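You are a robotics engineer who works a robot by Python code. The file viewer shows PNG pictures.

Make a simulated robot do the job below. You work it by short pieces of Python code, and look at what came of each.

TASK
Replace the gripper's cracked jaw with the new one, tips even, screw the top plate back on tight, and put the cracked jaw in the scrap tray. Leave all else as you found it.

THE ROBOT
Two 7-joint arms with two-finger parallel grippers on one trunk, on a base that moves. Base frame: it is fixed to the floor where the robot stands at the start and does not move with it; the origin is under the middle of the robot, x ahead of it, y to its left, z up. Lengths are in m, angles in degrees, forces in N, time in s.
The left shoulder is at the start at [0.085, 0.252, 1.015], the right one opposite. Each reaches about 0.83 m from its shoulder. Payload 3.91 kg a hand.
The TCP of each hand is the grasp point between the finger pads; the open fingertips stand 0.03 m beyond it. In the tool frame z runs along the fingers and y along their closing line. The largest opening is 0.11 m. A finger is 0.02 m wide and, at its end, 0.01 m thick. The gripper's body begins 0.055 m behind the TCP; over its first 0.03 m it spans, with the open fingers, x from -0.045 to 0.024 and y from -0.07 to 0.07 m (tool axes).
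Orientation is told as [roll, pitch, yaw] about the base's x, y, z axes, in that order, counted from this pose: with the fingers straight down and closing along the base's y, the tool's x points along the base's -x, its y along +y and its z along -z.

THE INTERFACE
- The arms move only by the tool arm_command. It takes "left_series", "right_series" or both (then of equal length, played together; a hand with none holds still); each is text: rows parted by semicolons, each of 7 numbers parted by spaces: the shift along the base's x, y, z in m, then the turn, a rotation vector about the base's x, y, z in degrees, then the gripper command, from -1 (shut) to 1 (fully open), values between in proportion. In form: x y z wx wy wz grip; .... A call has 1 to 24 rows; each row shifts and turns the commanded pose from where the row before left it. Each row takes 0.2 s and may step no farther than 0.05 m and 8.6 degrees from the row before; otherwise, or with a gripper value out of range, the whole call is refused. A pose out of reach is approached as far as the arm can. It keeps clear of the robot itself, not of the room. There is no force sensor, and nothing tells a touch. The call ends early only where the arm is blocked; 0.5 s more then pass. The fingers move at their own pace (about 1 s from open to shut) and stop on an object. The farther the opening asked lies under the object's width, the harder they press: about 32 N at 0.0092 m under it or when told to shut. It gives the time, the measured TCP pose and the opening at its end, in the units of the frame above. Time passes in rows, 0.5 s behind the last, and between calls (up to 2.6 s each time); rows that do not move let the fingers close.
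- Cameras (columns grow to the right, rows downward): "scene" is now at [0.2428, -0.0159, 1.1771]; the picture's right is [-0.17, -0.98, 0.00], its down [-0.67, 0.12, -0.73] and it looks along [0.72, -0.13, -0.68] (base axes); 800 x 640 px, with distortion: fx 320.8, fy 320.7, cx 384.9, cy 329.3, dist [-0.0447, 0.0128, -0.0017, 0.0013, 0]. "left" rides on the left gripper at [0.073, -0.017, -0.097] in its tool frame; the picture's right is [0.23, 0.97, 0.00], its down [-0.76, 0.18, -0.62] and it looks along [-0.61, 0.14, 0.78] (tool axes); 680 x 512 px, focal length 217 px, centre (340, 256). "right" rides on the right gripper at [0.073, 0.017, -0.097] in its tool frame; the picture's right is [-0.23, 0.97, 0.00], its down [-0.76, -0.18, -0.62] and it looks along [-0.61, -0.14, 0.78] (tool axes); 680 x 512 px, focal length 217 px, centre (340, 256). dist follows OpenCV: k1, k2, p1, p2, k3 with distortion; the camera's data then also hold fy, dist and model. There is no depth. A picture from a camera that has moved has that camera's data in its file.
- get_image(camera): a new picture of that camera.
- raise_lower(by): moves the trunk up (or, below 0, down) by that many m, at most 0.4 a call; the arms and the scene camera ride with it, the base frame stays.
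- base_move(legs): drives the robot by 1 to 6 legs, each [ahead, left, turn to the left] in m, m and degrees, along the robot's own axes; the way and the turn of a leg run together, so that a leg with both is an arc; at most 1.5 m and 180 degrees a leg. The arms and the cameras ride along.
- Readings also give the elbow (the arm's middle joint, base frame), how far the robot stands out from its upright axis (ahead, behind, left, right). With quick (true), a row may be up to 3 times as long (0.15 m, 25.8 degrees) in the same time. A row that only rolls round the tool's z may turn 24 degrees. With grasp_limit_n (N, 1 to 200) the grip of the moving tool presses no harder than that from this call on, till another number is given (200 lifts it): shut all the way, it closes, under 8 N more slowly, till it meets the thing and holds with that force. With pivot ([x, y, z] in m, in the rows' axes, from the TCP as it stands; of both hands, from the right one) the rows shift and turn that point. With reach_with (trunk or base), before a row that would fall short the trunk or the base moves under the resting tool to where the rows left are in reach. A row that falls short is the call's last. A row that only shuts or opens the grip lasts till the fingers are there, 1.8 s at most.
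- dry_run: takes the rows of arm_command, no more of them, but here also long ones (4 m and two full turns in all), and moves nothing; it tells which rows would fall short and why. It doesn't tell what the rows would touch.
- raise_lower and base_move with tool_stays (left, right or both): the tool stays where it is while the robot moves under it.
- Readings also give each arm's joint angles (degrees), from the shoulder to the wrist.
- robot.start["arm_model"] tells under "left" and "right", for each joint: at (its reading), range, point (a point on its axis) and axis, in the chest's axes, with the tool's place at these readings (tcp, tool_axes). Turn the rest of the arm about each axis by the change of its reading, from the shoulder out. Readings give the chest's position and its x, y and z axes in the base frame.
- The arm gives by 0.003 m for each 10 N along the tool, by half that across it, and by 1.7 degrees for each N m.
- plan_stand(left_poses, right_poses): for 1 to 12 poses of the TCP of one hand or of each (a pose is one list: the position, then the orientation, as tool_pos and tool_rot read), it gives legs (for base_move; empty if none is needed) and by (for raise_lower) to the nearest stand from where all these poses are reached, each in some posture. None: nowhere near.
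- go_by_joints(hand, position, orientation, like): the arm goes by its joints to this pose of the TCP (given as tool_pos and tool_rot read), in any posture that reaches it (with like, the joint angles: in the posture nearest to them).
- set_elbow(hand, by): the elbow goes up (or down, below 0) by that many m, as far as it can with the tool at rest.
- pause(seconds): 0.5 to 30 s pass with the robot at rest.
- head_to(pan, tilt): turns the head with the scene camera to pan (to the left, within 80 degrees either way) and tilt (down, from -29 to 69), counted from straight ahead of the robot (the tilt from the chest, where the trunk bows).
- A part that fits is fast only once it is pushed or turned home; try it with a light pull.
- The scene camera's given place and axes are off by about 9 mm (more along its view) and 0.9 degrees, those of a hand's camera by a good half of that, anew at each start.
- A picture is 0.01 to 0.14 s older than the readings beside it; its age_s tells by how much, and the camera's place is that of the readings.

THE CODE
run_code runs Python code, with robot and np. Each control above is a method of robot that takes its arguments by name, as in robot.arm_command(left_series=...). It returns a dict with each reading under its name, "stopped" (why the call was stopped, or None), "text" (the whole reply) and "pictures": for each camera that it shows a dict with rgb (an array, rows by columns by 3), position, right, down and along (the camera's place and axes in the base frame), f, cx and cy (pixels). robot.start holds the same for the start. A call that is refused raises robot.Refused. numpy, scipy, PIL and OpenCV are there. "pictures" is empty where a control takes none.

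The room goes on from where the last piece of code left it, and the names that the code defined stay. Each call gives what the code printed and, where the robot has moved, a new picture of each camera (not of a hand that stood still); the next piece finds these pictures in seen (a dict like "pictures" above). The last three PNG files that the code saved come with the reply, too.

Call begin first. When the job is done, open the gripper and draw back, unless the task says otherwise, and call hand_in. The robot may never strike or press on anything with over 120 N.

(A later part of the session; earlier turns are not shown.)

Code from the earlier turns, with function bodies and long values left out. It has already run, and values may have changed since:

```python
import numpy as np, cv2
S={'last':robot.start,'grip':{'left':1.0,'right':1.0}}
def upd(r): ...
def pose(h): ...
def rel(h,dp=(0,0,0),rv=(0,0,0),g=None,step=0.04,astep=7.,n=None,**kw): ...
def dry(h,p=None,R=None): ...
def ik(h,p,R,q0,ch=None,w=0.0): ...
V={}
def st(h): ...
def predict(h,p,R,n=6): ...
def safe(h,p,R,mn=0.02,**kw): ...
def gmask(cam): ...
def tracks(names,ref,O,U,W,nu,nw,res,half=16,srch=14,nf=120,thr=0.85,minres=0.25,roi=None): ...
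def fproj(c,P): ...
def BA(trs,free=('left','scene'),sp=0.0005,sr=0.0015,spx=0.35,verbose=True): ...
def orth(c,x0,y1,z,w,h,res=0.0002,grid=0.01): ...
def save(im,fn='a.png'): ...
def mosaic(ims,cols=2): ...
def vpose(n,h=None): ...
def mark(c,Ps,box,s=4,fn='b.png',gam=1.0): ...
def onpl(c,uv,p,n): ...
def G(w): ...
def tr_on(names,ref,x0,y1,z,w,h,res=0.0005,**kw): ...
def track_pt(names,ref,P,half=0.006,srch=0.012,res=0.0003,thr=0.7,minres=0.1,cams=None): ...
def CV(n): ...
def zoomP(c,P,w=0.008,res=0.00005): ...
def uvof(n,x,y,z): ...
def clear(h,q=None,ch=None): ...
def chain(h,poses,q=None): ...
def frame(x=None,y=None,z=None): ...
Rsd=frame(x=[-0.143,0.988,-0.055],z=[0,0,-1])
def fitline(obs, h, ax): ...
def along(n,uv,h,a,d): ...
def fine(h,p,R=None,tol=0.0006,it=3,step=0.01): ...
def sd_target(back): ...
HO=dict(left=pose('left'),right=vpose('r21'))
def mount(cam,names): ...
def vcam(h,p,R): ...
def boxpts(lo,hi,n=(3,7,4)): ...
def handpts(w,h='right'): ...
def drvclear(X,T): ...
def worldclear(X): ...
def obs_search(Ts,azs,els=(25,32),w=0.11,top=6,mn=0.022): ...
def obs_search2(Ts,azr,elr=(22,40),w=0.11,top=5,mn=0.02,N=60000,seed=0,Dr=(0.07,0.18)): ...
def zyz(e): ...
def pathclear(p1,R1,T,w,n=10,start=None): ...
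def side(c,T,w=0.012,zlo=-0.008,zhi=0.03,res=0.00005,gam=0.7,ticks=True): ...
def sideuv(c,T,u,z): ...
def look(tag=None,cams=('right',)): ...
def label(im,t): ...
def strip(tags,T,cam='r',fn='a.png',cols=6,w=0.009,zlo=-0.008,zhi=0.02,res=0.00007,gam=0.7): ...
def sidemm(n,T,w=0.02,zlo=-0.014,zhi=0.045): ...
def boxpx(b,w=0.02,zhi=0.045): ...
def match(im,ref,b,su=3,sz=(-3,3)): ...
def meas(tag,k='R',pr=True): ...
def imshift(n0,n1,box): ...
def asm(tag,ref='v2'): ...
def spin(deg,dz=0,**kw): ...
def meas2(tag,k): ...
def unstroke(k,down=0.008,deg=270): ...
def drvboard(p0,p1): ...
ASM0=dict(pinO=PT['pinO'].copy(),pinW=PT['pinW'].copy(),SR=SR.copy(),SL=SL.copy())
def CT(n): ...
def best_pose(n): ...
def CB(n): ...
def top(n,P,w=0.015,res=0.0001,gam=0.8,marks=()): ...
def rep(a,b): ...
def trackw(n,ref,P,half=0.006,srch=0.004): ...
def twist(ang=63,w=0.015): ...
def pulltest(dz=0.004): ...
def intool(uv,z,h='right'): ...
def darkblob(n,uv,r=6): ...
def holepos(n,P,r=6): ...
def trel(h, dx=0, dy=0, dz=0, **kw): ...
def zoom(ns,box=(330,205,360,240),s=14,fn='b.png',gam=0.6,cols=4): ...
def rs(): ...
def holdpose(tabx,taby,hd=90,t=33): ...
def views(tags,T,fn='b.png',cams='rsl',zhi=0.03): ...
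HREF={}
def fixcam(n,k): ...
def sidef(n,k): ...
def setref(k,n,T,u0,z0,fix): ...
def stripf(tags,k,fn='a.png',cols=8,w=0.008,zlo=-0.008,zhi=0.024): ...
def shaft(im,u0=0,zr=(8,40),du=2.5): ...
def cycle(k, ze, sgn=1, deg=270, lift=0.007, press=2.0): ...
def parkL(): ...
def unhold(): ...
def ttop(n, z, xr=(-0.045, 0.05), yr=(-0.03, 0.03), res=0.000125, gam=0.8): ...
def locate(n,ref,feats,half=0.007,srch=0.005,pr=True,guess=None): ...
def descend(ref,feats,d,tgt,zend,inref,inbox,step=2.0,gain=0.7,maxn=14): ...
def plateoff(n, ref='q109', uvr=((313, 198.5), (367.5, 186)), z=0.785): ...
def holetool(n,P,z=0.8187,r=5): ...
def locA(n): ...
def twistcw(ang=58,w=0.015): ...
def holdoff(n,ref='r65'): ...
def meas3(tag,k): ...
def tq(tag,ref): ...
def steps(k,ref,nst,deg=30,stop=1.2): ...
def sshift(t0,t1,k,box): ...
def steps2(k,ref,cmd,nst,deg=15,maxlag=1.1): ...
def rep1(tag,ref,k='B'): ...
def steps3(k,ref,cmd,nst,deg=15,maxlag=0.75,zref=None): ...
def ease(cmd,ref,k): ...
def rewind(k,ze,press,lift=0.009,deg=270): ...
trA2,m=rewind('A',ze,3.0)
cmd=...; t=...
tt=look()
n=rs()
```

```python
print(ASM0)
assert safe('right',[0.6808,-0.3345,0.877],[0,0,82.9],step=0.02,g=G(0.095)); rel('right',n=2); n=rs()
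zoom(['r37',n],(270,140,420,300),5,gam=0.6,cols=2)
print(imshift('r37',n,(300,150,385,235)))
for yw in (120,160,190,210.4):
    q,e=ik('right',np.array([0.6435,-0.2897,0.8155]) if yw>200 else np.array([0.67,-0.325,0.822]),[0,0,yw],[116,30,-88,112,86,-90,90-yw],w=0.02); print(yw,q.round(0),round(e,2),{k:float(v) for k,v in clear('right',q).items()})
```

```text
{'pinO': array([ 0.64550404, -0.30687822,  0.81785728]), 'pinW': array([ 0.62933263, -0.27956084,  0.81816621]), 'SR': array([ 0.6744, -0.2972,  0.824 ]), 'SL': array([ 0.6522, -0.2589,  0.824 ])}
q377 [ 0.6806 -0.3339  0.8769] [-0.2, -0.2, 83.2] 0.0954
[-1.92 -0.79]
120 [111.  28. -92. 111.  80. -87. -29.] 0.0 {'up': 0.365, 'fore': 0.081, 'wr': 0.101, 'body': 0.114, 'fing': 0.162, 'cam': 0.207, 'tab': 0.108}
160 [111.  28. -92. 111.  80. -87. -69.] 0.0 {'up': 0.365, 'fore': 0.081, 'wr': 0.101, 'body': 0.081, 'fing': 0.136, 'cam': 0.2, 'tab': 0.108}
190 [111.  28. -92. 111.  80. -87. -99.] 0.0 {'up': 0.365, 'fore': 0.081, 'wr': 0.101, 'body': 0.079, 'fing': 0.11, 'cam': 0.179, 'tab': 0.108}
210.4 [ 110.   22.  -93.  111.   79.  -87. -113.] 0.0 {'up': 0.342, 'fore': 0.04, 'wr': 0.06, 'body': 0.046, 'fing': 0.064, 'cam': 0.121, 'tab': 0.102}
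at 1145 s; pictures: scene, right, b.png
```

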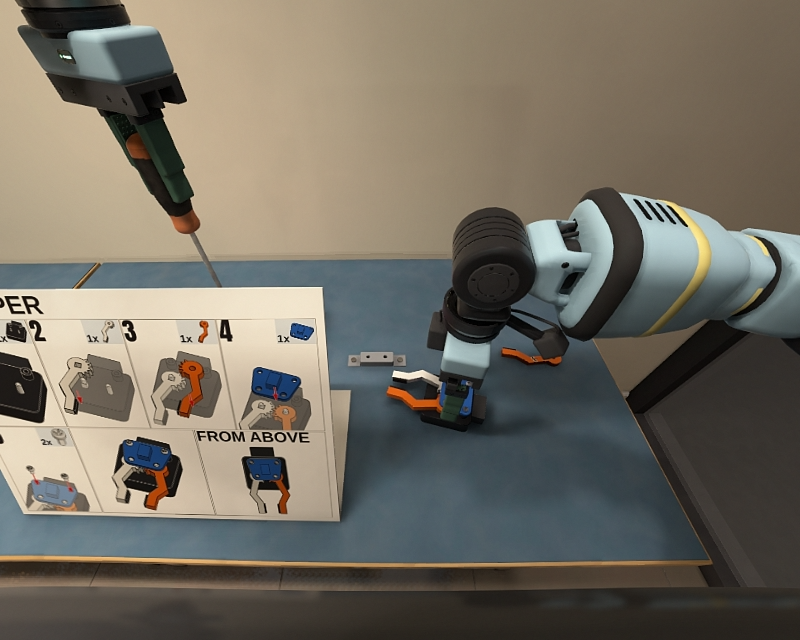

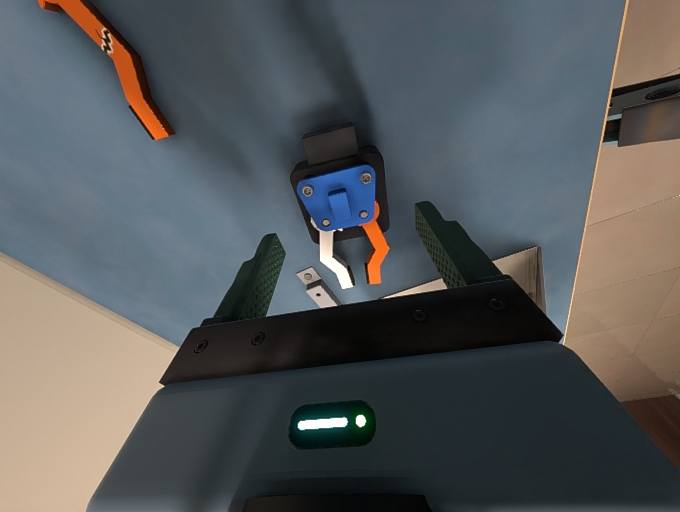

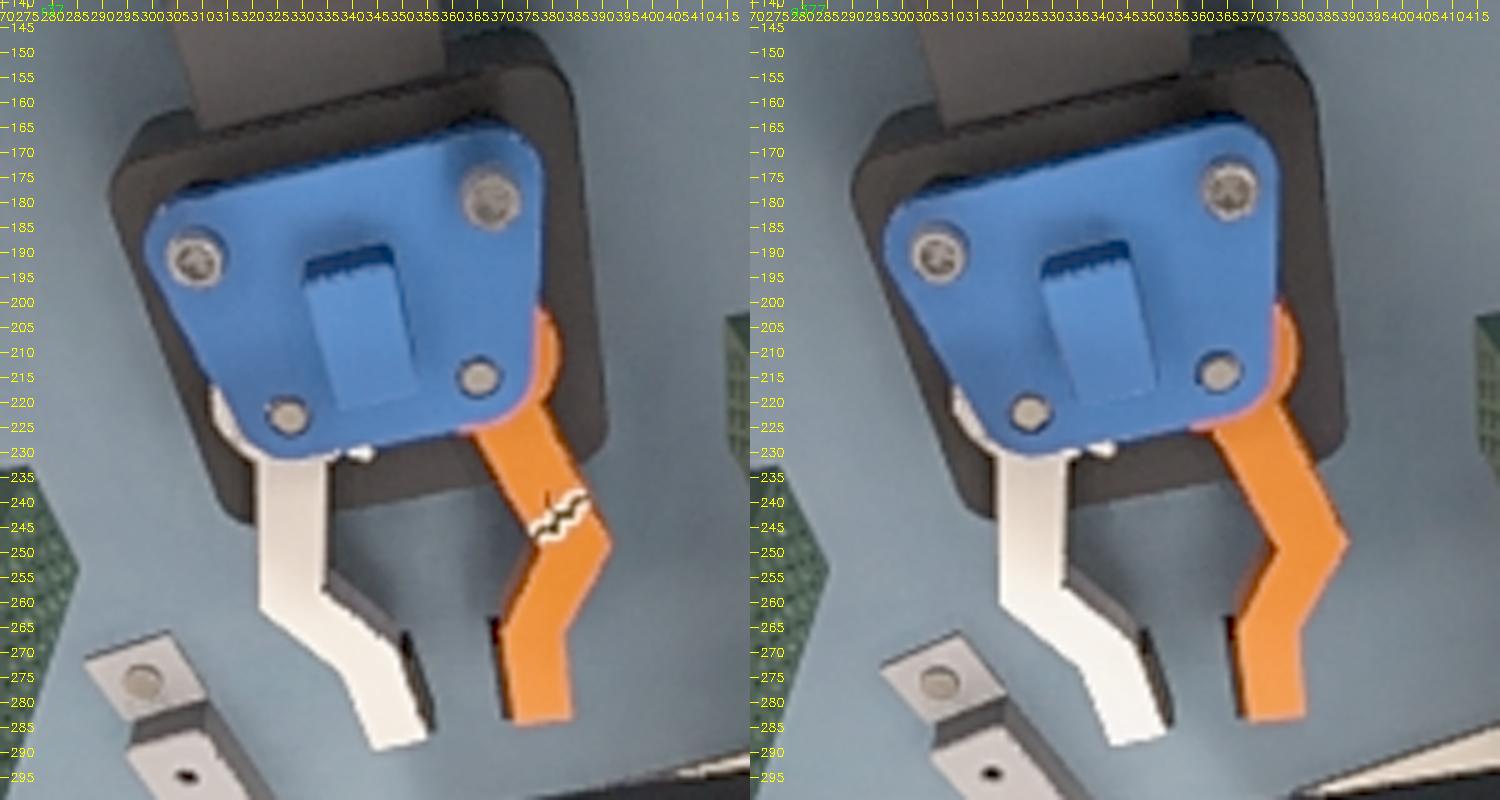

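```python
trel('right',0.3,-1.2,-35,step=0.012); n=rs()
z=best_pose(n)[0][2]; rel('right',[0,0,0.8158-z],step=0.007); n=rs(); print(imshift('r32',n,(295,170,390,250)))
rel('right',g=-1,n=1,grasp_limit_n=25); rel('right',n=3); n1=rs(); print(imshift('r33',n1,(295,170,390,250)))
if 0.072<S['last']['right_opening']<0.079:
    ZG=best_pose(n1)[0][2]; rel('right',[0,0,0.006],step=0.002); n2=rs(); print(imshift(n1,n2,(295,170,390,250)))
```

```text
q378 [ 0.6819 -0.3332  0.8416] [-0.2, -0.2, 83.2] 0.0954
q379 [ 0.6797 -0.3324  0.8158] [-0.2, -0.2, 83.2] 0.0954
[0.86 1.31]
q380 [ 0.6798 -0.3325  0.8157] [-0.2, -0.2, 83.2] 0.0752
[-1.7  -0.78]
q381 [ 0.6813 -0.3327  0.8217] [-0.2, -0.2, 83.2] 0.0752
[-0.05  0.03]
at 1150 s; pictures: scene, right
```

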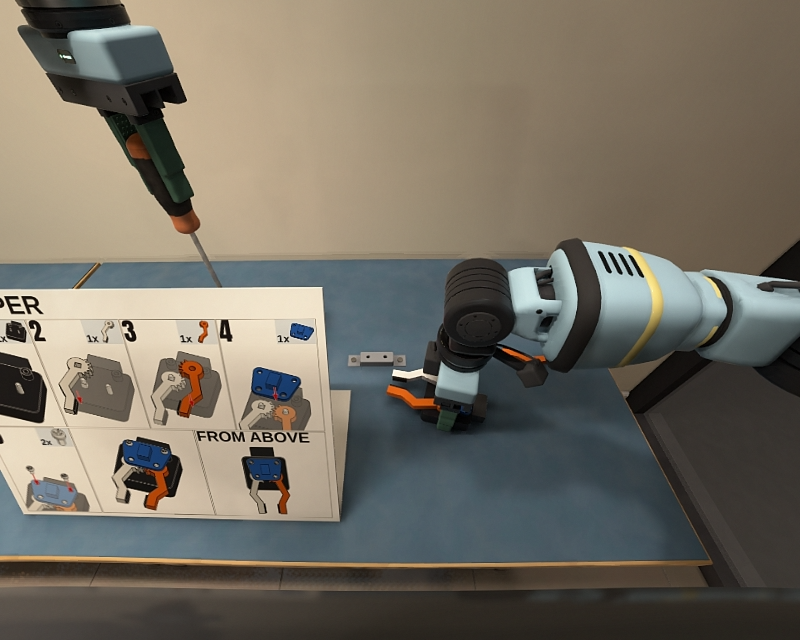

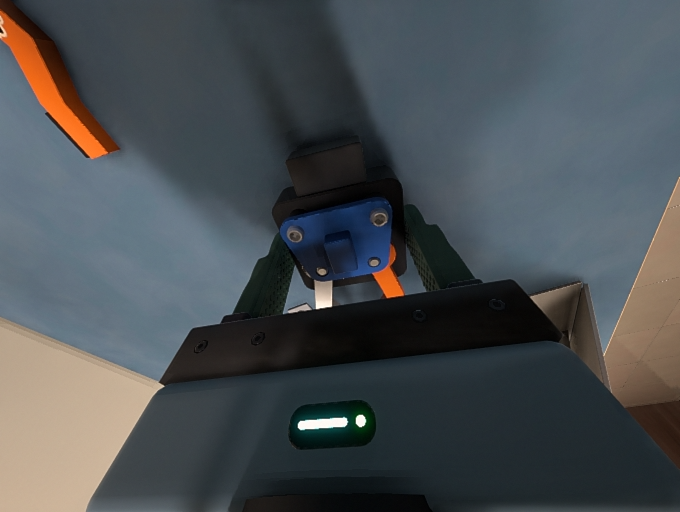

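```python
assert safe('right',[0.675,-0.328,0.822],[0,0,145],astep=4)
assert safe('right',[0.665,-0.318,0.822],[0,0,210.7],astep=4); st('right')
assert safe('right',[0.6422,-0.2905,0.822],[0,0,210.7],step=0.006); st('right'); n=rs(); print(imshift(n1,n,(295,170,390,250)))
rel('right',[0,0,-0.005],step=0.002); n=rs()
for i in range(3):
    z=best_pose(n)[0][2]; rel('right',[0,0,-0.001]); n=rs()
    if z-best_pose(n)[0][2]<0.0004 and z<0.817: break
print(imshift(n1,n,(295,170,390,250)))
```

```text
right [0.6644, -0.3194, 0.8232] [0.2, 0.2, -149.2] 0.0752 q [117.4, 26.6, -99.0, 111.2, 83.1, -81.4, -117.1] elb [0.6543, -0.6227, 1.0637] {'up': 0.362, 'fore': 0.073, 'wr': 0.093, 'body': 0.079, 'fing': 0.095, 'cam': 0.15, 'tab': 0.109}
right [0.6412, -0.2904, 0.8211] [0.2, 0.2, -149.3] 0.0752 q [117.5, 21.4, -99.4, 111.4, 82.9, -81.4, -111.6] elb [0.6576, -0.5942, 1.0629] {'up': 0.343, 'fore': 0.04, 'wr': 0.06, 'body': 0.045, 'fing': 0.062, 'cam': 0.118, 'tab': 0.108}
q382 [ 0.641  -0.2899  0.8219] [0.2, 0.2, -149.3] 0.0752
[-0.23 -1.75]
q383 [ 0.6412 -0.2898  0.8163] [0.2, 0.1, -149.2] 0.0752
q384 [ 0.6424 -0.2894  0.816 ] [0.1, 0.0, -149.2] 0.0752
[-0.13 -1.68]
at 1161 s; pictures: scene, right
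```

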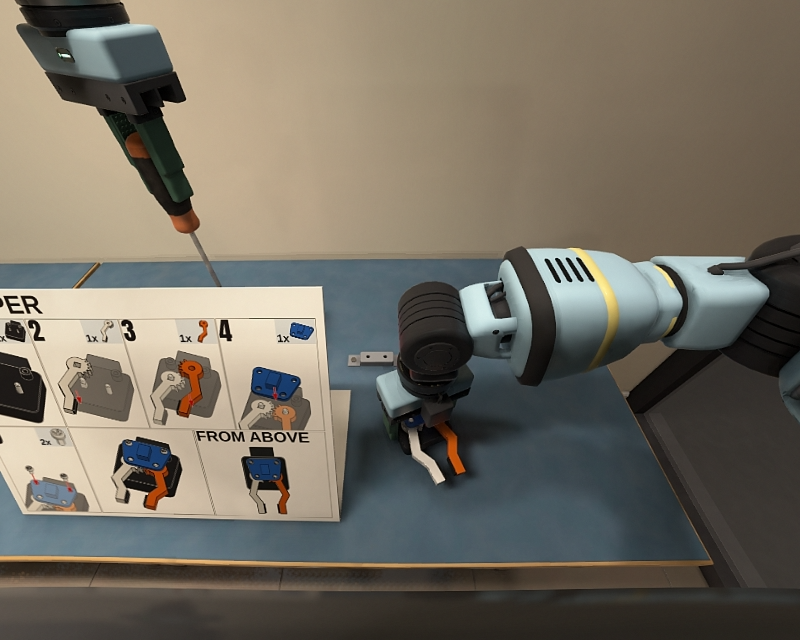

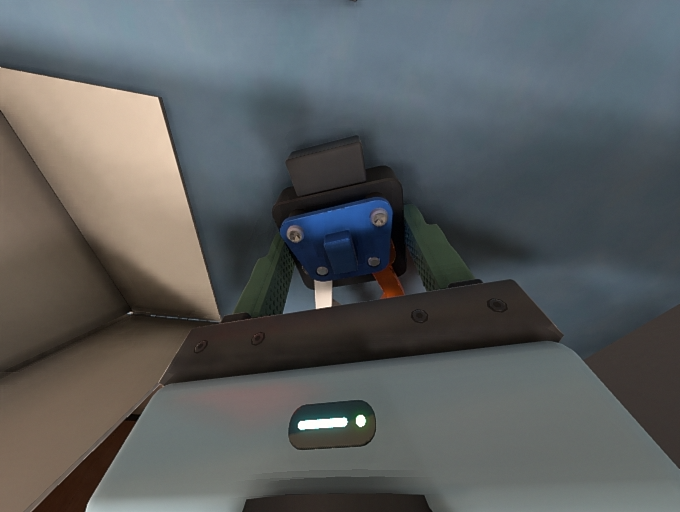

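```python
rel('right',g=G(0.095),n=8); n=rs()
assert S['last']['right_opening']>0.092
rel('right',[0,0,0.025],step=0.008)
assert safe('right',[0.655,-0.315,0.90],[0,0,210.7],step=0.015)
assert safe('right',[0.66,-0.32,0.91],[0,0,120]); 
assert safe('right',[0.6606,-0.3111,0.8936],[0,0,27.8],g=G(0.11)); rel('right',n=3); n=rs(); st('right')
save(mosaic([top(k,[0.625,-0.30,0.812],w=0.09,res=0.00022,marks=[ASM0['pinO'],ASM0['pinW']]) for k in ['r8',n]],2),'a.png')
```

```text
q385 [ 0.6425 -0.2893  0.8159] [0.1, 0.0, -149.2] 0.0946
q386 [ 0.6587 -0.3114  0.894 ] [0.0, -0.1, 28.1] 0.1097
right [0.6585, -0.3113, 0.8951] [0.0, -0.1, 28.1] 0.1097 q [126.9, 25.8, -97.4, 112.6, 93.2, -83.6, 66.6] elb [0.6547, -0.6199, 1.1151] {'up': 0.367, 'fore': 0.071, 'wr': 0.085, 'body': 0.058, 'fing': 0.073, 'cam': 0.12, 'tab': 0.179}
at 1172 s; pictures: scene, right, a.png
```

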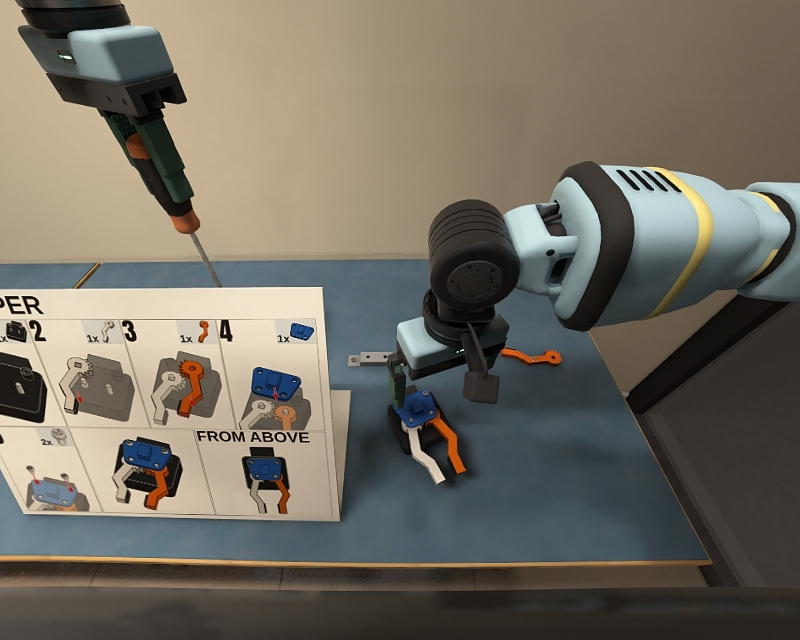

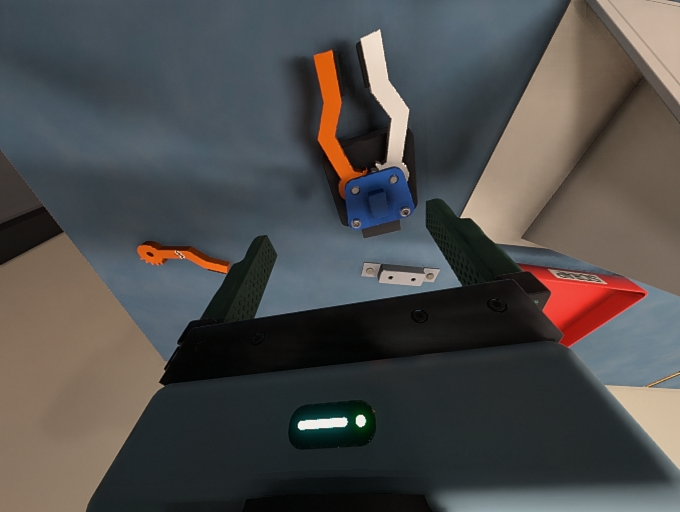

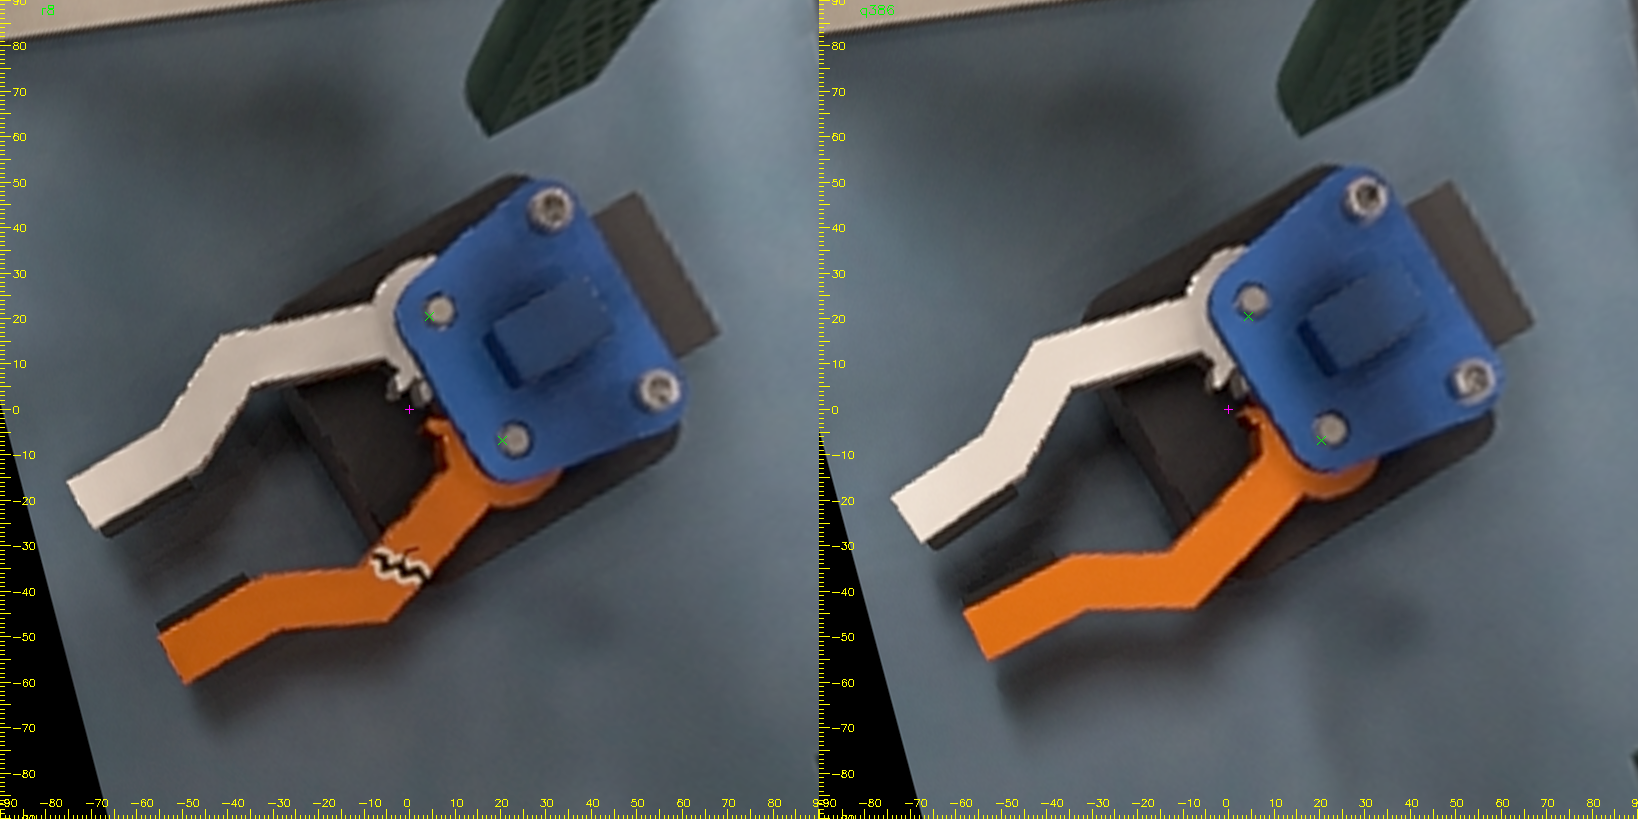

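```python
print(HO); print({k:V[k]['rd']['right_joint angles'] for k in ['r19','r20','r21','r22']},V['r21']['rd']['left_tool_pos'],V['r21']['rd']['left_tool_rot'],V['r20']['rd']['left_tool_pos'])
assert safe('right',[0.67,-0.44,0.98],[0,0,70],step=0.03,g=G(0.06))
assert safe('right',[0.65,-0.44,0.99],[0,-45,70],step=0.03)
assert safe('right',[0.632,-0.4263,0.972],[0,-90,70],step=0.03); st('right')
for pp in ([0.73,-0.25,1.13],[0.6564,-0.3591,1.10]):
    assert drvboard(pose('left')[0],pp)>0.03; assert safe('left',pp,[0,0,-20],step=0.03)
st('left'); n=rs()
```

```text
{'left': (array([ 0.6556, -0.3587,  1.0286]), array([[-0.94023657,  0.34032333,  0.01162857],
       [ 0.34036089,  0.9402939 ,  0.00135898],
       [-0.01047178,  0.00523568, -0.99993146]])), 'right': (array([ 0.649 , -0.3793,  0.972 ]), array([[-1.46340175e-03, -9.40881453e-01,  3.38732858e-01],
       [-6.82615929e-03,  3.38734728e-01,  9.40857156e-01],
       [-9.99975631e-01, -9.35392437e-04, -6.91831167e-03]]))}
{'r19': [65.6, 72.0, -51.6, 140.6, 47.1, -2.4, 22.2], 'r20': [61.6, 71.0, -52.0, 139.0, 44.6, -0.1, 20.1], 'r21': [61.6, 70.8, -52.4, 138.8, 44.5, -0.1, 20.0], 'r22': [60.0, 83.9, -55.4, 140.4, 43.7, 12.4, 22.2]} [0.6556, -0.3587, 1.0288] [0.3, -0.7, -19.9] [0.6189, -0.2899, 1.1014]
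right [0.6322, -0.4269, 0.973] [133.1, -89.7, -63.6] 0.0593 q [19.2, 50.1, 3.1, 142.1, 101.5, -31.2, -40.9] elb [0.3544, -0.8028, 0.8665] {'up': 0.398, 'fore': 0.351, 'wr': 0.296, 'body': 0.268, 'fing': 0.19, 'cam': 0.295, 'tab': 0.013}
left [0.6583, -0.3566, 1.1004] [0.1, 0.0, -20.1] 0.0288 q [151.2, -5.9, -90.9, 74.7, 120.4, -93.9, 53.2] elb [0.5452, -0.0713, 1.2547] {'up': 0.159, 'fore': 0.157, 'wr': 0.195, 'body': 0.151, 'fing': 0.116, 'cam': 0.209, 'tab': 0.386}
q387 [ 0.6313 -0.4263  0.972 ] [132.9, -89.8, -63.3] 0.0593
at 1183 s; pictures: scene, right, left
```

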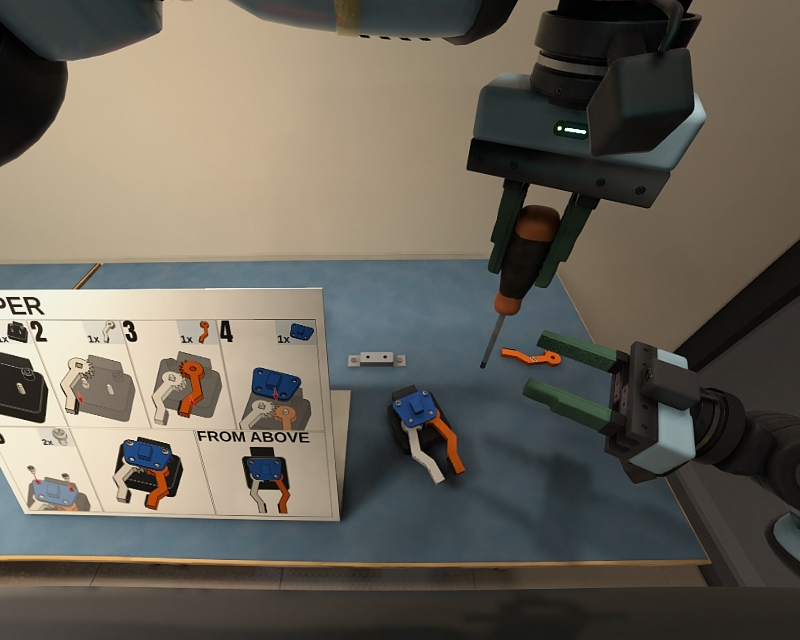

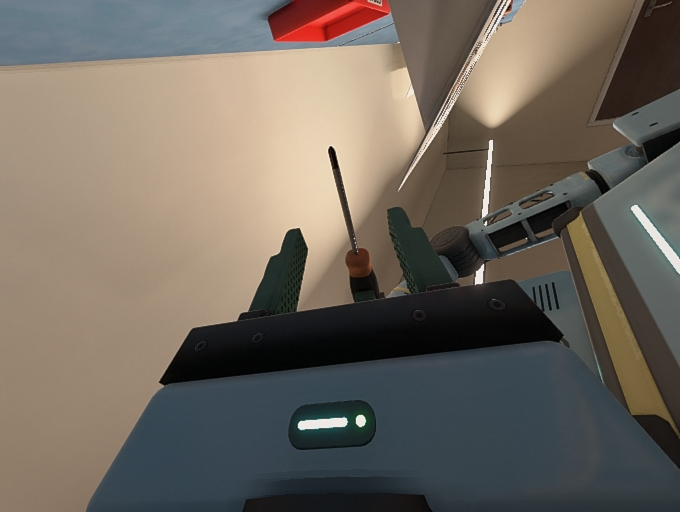

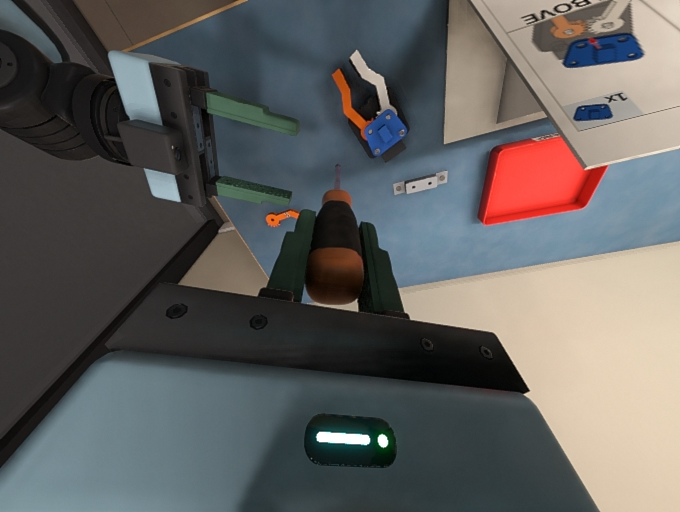

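```python
upd(robot.set_elbow(hand='right',by=0.08)); st('right')
assert safe('left',HO['left'][0],HO['left'][1],step=0.015); rel('left',n=1); n0=rs(); print(imshift('r22',n0,(320,170,380,260)))
p1=HO['right'][0]-0.015*HO['right'][1][:,2]
assert safe('right',p1,HO['right'][1],mn=0.0,step=0.01)
assert safe('right',HO['right'][0],HO['right'][1],mn=0.0,step=0.005); n=rs(); st('right'); st('left')
print(imshift('r21',n,(315,170,375,280)))
zoom(['r21',n],(270,130,420,310),5,gam=0.6,cols=2)
```

```text
right [0.6322, -0.4265, 0.9722] [131.2, -89.7, -61.1] 0.0593 q [20.0, 66.3, -6.6, 141.0, 124.0, -15.2, -61.4] elb [0.378, -0.8456, 0.9474] {'up': 0.4, 'fore': 0.35, 'wr': 0.295, 'body': 0.267, 'fing': 0.189, 'cam': 0.294, 'tab': 0.083}
q388 [ 0.6319 -0.4263  0.9721] [128.8, -89.8, -58.7] 0.0593
[ 0.33 -3.71]
q389 [ 0.6489 -0.3796  0.9722] [-35.7, -89.7, 105.8] 0.0593
right [0.6488, -0.38, 0.9735] [-35.7, -89.7, 105.8] 0.0593 q [65.5, 71.8, -56.3, 139.3, 110.9, 1.4, -45.7] elb [0.4585, -0.8406, 0.9935] {'up': 0.4, 'fore': 0.303, 'wr': 0.248, 'body': 0.219, 'fing': 0.142, 'cam': 0.25, 'tab': 0.084}
left [0.6543, -0.3569, 1.0273] [0.1, -0.5, -20.0] 0.0292 q [145.7, -5.0, -95.3, 83.0, 115.2, -85.9, 57.6] elb [0.5581, -0.0615, 1.2229] {'up': 0.129, 'fore': 0.115, 'wr': 0.154, 'body': 0.11, 'fing': 0.114, 'cam': 0.171, 'tab': 0.312}
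[ 2.39 -4.25]
at 1188 s; pictures: scene, right, left, b.png
```

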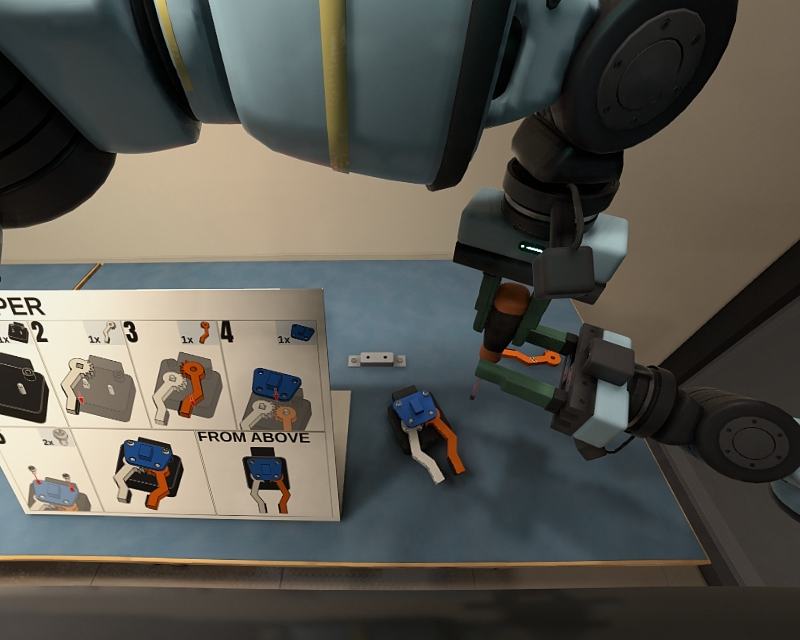

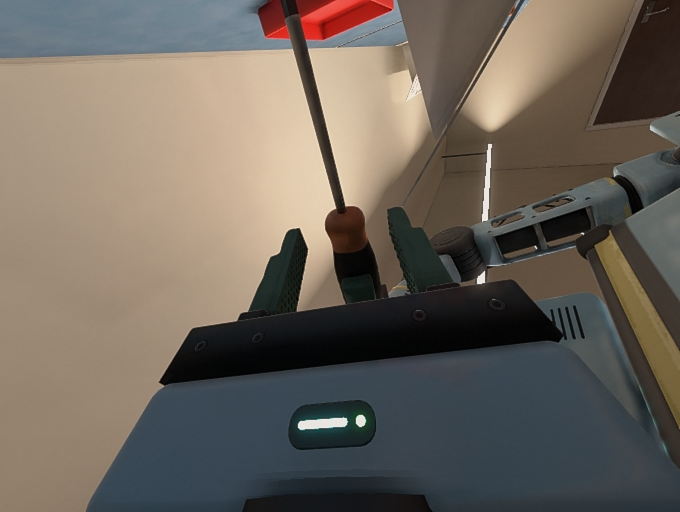

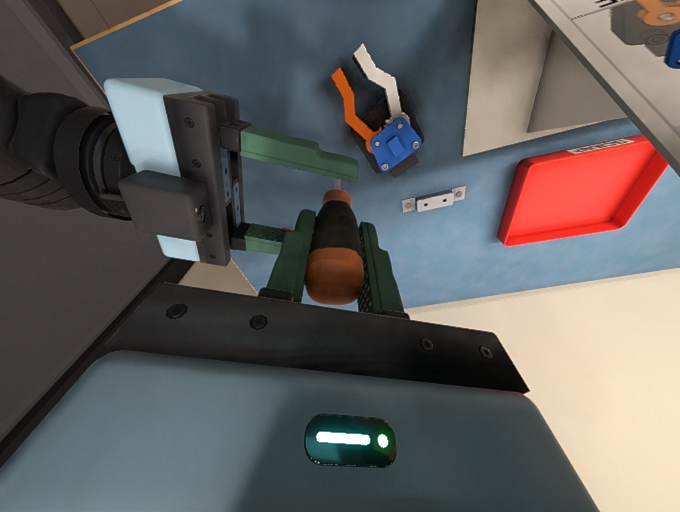

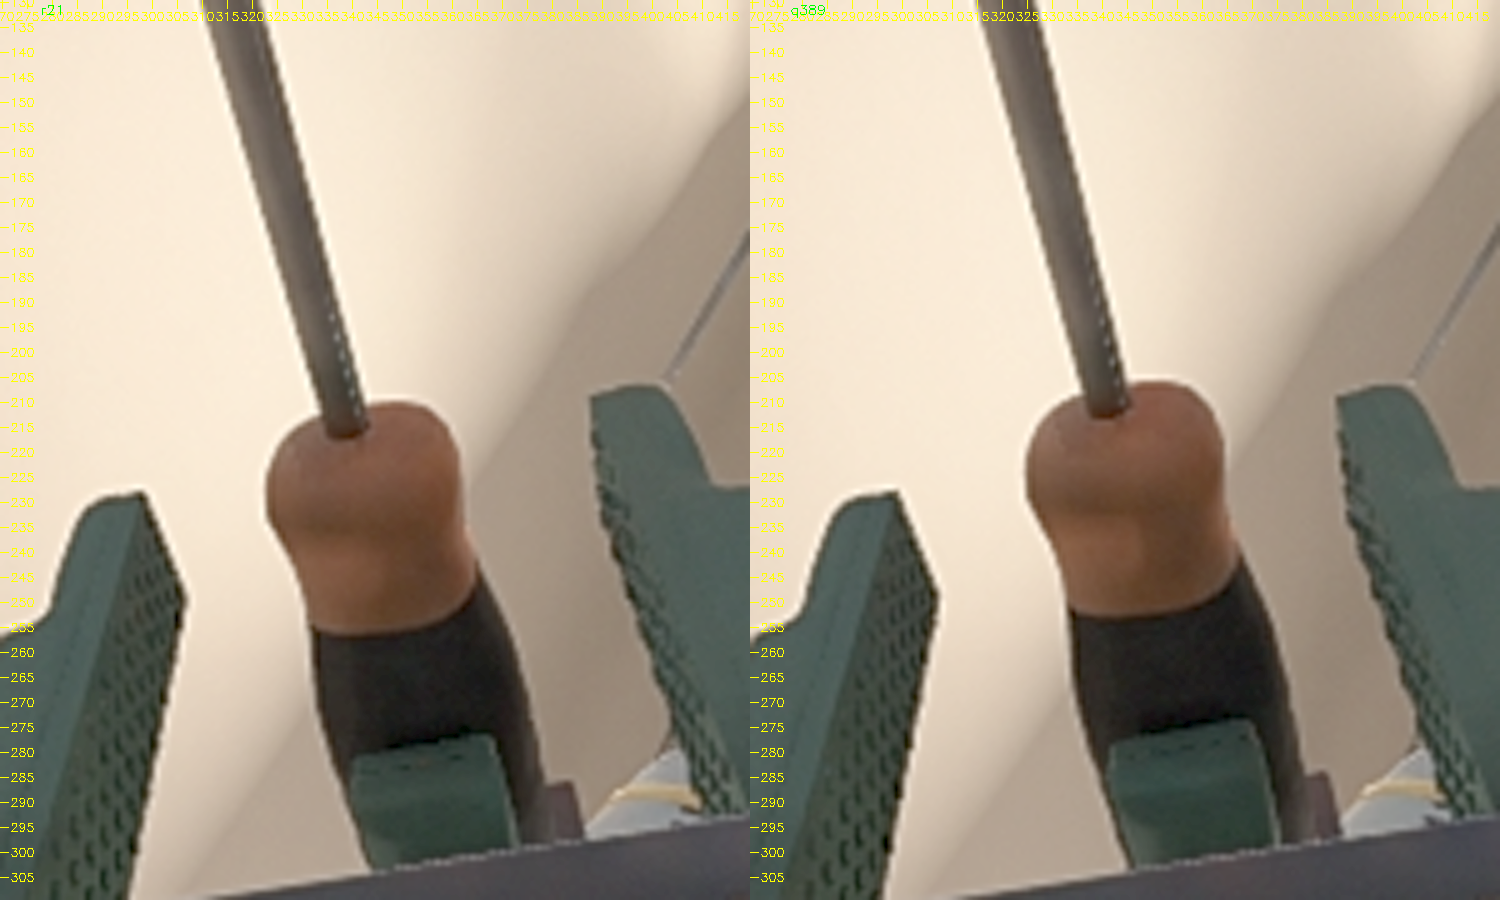

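```python
rel('left',[0.0012,-0.0015,0.0015]); n=rs(); s=imshift('r21',n,(315,170,375,280)); print(s); st('left')
if s is not None and np.abs(s).max()<2.2:
    rel('right',g=-1,n=1,grasp_limit_n=200); rel('right',n=3); n=rs(); print(imshift('r20',n,(318,150,368,250)))
zoom(['r20',n],(270,130,420,310),5,gam=0.6,cols=2)
```

```text
q390 [ 0.6486 -0.3799  0.972 ] [-25.4, -89.7, 95.5] 0.0593
[ 1.39 -0.23]
left [0.6546, -0.3597, 1.0286] [0.1, -0.5, -20.0] 0.0292 q [145.7, -5.4, -95.1, 82.4, 115.3, -86.2, 57.5] elb [0.5611, -0.0666, 1.2259] {'up': 0.129, 'fore': 0.115, 'wr': 0.156, 'body': 0.112, 'fing': 0.116, 'cam': 0.174, 'tab': 0.314}
q391 [ 0.6485 -0.3797  0.972 ] [-22.6, -89.7, 92.7] 0.0265
[0.15 0.12]
at 1190 s; pictures: scene, right, b.png
```

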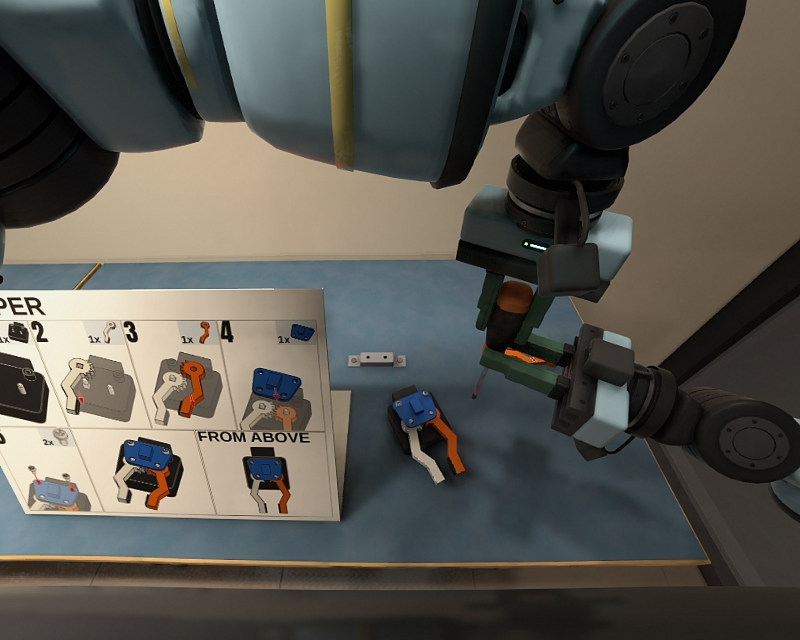

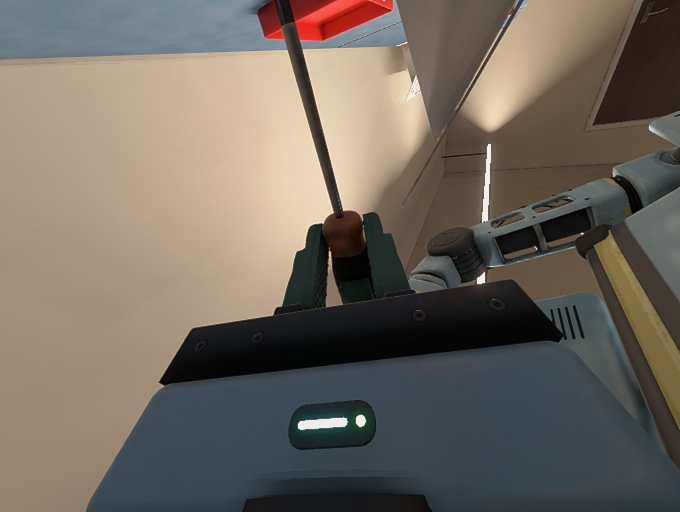

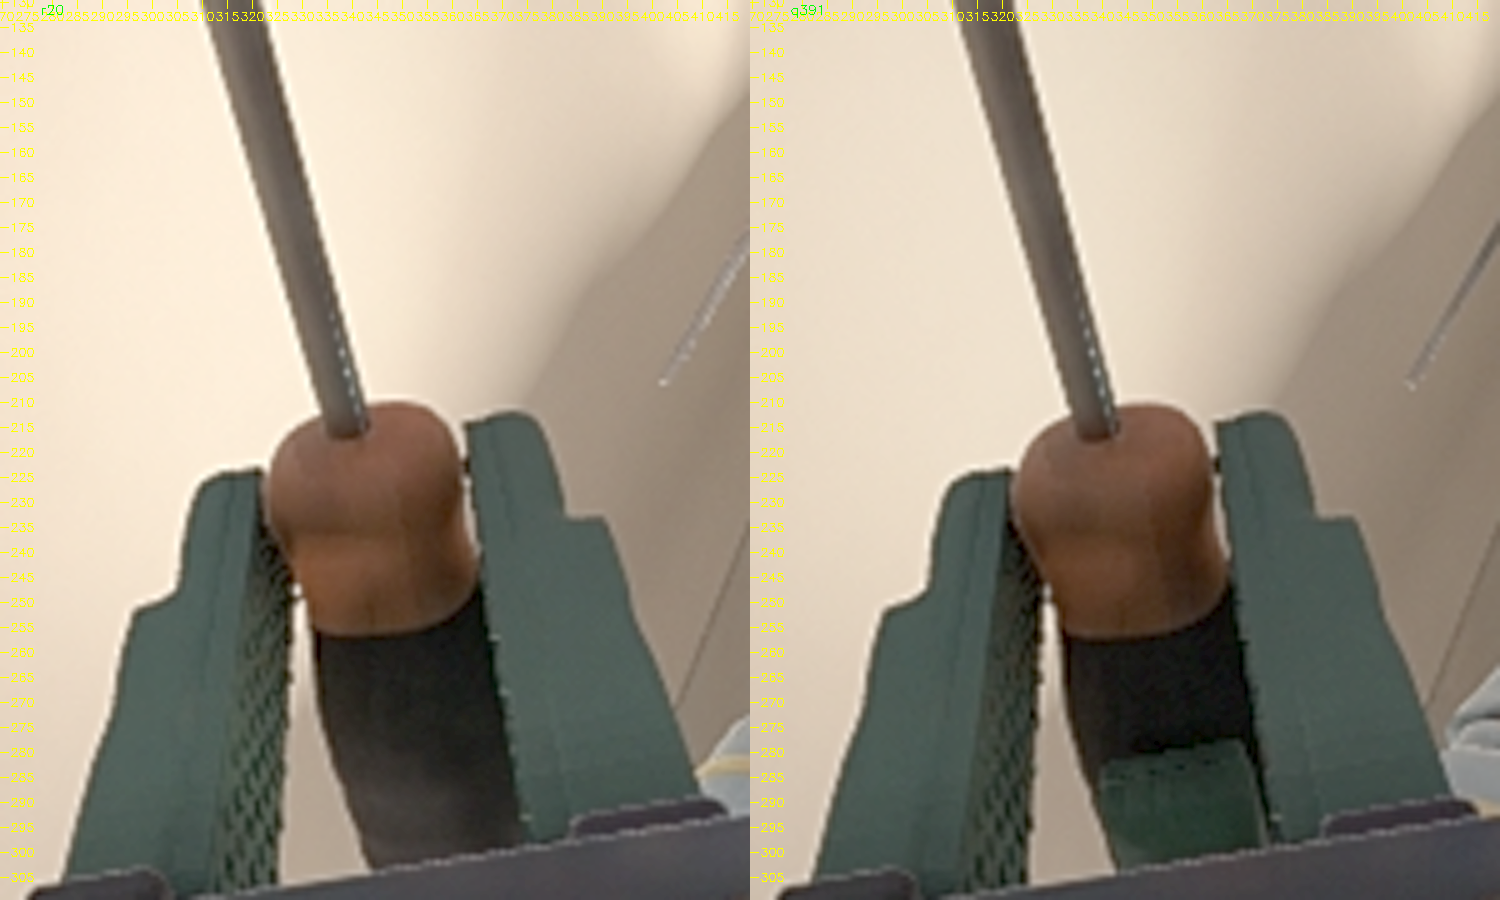

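```python
SDH=n
rel('left',g=G(0.065),n=6); print(S['last']['left_opening']); assert S['last']['left_opening']>0.06
rel('left',[0,0,0.085],step=0.012); n=rs(); print(imshift(SDH,n,(318,150,368,250))); st('left')
assert safe('left',[0.72,-0.22,1.14],[0,0,-20],step=0.03)
assert safe('left',[0.70,0.12,1.14],[0,0,-20],step=0.035); st('left')
```

```text
0.0648
q392 [ 0.6486 -0.3798  0.9718] [-23.4, -89.5, 93.6] 0.0265
[ 0.01 -0.04]
left [0.6566, -0.3611, 1.1137] [0.0, -0.7, -19.8] 0.0648 q [152.3, -6.7, -89.4, 73.1, 120.5, -95.5, 53.4] elb [0.543, -0.0777, 1.2591] {'up': 0.163, 'fore': 0.162, 'wr': 0.207, 'body': 0.164, 'fing': 0.123, 'cam': 0.221, 'tab': 0.399}
left [0.7004, 0.1195, 1.14] [0.0, -0.1, -19.9] 0.0648 q [151.9, 48.2, -95.5, 78.3, 107.2, -111.4, 4.1] elb [0.4324, 0.2084, 1.2113] {'up': 0.163, 'fore': 0.147, 'wr': 0.18, 'body': 0.157, 'fing': 0.089, 'cam': 0.169, 'tab': 0.355}
at 1198 s; pictures: scene, right, left
```

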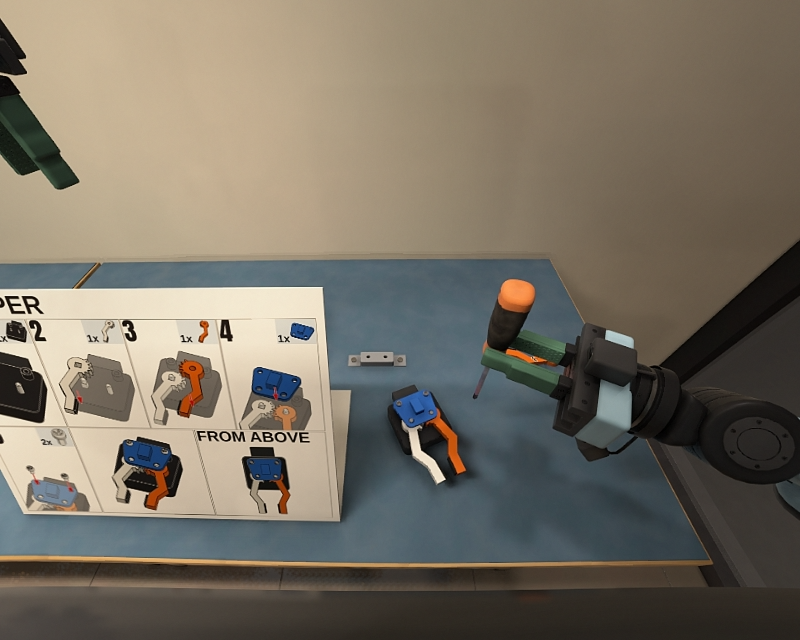

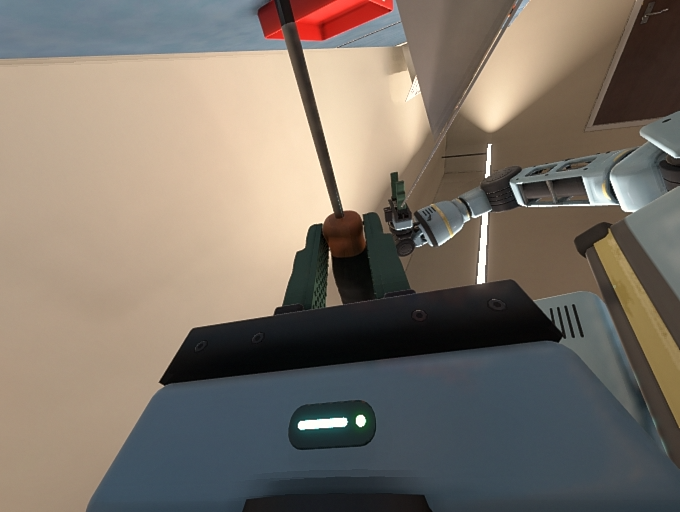

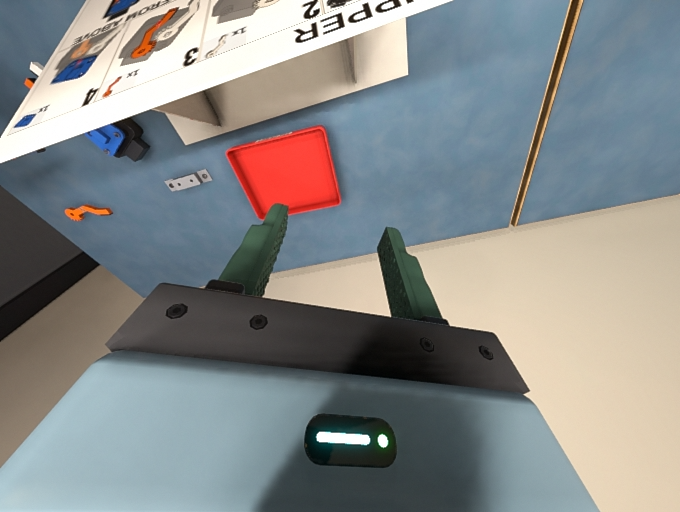

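```python
for pp,rr in [([0.65,-0.38,1.0],[0,-90,70]),([0.66,-0.40,1.0],[0,-45,70]),([0.68,-0.42,1.0],[0,0,70]),([0.72,-0.42,1.0],[0,0,-10]),([0.78,-0.36,0.97],[0,0,-80])]:
    assert safe('right',pp,rr,step=0.02,astep=6); st('right')
assert safe('right',[0.8066,-0.257,0.865],Rsd,step=0.02); rel('right',n=1); n=rs(); st('right')
print(imshift('r18',n,(318,150,368,250)),imshift('r18',n,(300,20,335,80)))
save(mosaic([V['r18']['rgb'],V[n]['rgb']],2),'a.png')
```

```text
right [0.6491, -0.3796, 1.0013] [-22.6, -89.6, 92.7] 0.0265 q [85.3, 75.4, -71.6, 141.4, 121.1, 4.5, -49.1] elb [0.471, -0.8433, 1.0268] {'up': 0.399, 'fore': 0.307, 'wr': 0.252, 'body': 0.225, 'fing': 0.147, 'cam': 0.252, 'tab': 0.112}
SKIP [0.66, -0.4, 1.0] [0, -45, 70] 0.126 0.1 right hand would fall short: row 1 (row 1: joint 3, 4, 5 at its end (1 is at the shoulder); short by 0.013 m and 25.0 degrees; another posture of the arm reaches the last pose; with reach_with the robot looks for a place from whic
Traceback (most recent call last):
  File "code186", line 2, in <module>
    assert safe('right',pp,rr,step=0.02,astep=6); st('right')
           ~~~~^^^^^^^^^^^^^^^^^^^^^^^^^^^^^^^^^
AssertionError
at 1199 s; pictures: scene, right
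```

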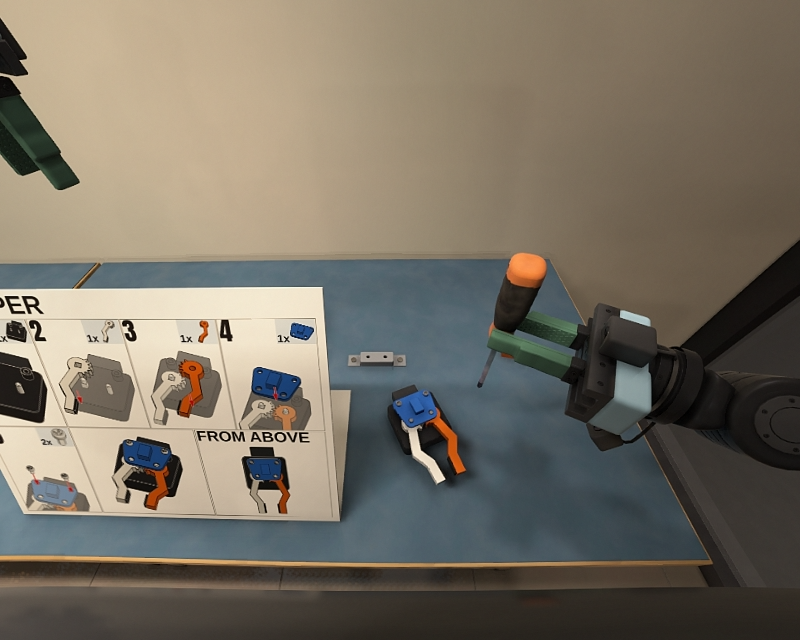

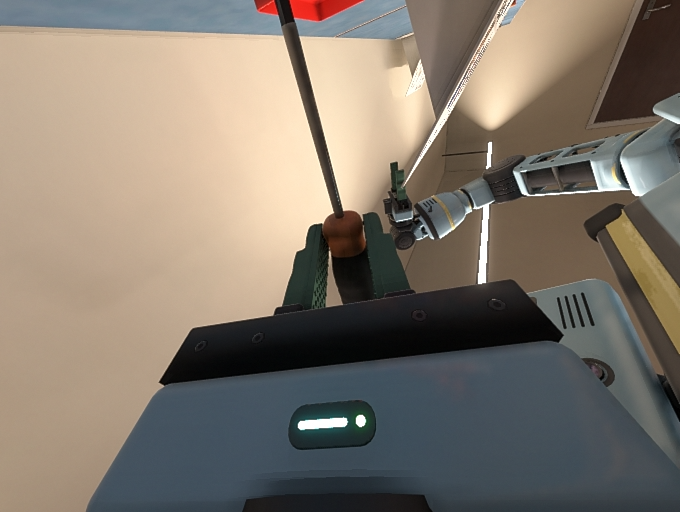

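```python
q0=np.array(S['last']['right_joint angles'])
for pp,rr in [([0.66,-0.40,1.0],[0,-70,70]),([0.70,-0.38,1.0],[0,-60,70]),([0.72,-0.38,1.0],[0,-45,70]),([0.70,-0.38,1.0],[0,-90,70]),([0.70,-0.38,0.98],[0,-70,60]),([0.68,-0.40,1.0],[0,-60,50]),([0.68,-0.40,1.0],[0,-60,85]),([0.70,-0.38,0.98],[0,-60,85])]:
    m,e,q=predict('right',pp,rr,n=12); print(pp,rr,m,round(e,1),q.round(0),dry('right',pp,rr)[:150])
```

```text
[0.66, -0.4, 1.0] [0, -70, 70] 0.116 3.5 [ 167.   69. -147.  141.  164.    1.  -74.] every row is in reach
[0.7, -0.38, 1.0] [0, -60, 70] 0.117 1.0 [ 170.   55. -146.  132.  109.   -4.   -7.] right hand would fall short: row 1 (row 1: joint 1, 3, 5 at its end (1 is at the shoulder); short by 0.006 m and 4.0 degrees; another posture of the a
[0.72, -0.38, 1.0] [0, -45, 70] 0.119 2.2 [ 168.   50. -138.  125.  115.  -23.   -7.] right hand would fall short: row 1 (row 1: joint 1, 3, 5 at its end (1 is at the shoulder); short by 0.028 m and 19.0 degrees; another posture of the 
[0.7, -0.38, 1.0] [0, -90, 70] 0.111 0.0 [ 75.  68. -56. 132. 122.  -5. -49.] every row is in reach
[0.7, -0.38, 0.98] [0, -70, 60] 0.114 0.0 [ 159.   60. -143.  138.  164.   18.  -68.] every row is in reach
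[0.68, -0.4, 1.0] [0, -60, 50] 0.117 41.9 [ 162.   61. -147.  144.  164.   27.  -65.] right hand would fall short: row 1 (row 1: joint 4 at its end (1 is at the shoulder); short by 0.025 m and 25.0 degrees; the last pose is in reach wit
[0.68, -0.4, 1.0] [0, -60, 85] 0.117 0.0 [125.  71. -93. 128. 122. -36. -36.] every row is in reach
[0.7, -0.38, 0.98] [0, -60, 85] 0.116 0.0 [126.  66. -98. 123. 123. -32. -38.] every row is in reach
at 1199 s; pictures: scene
```

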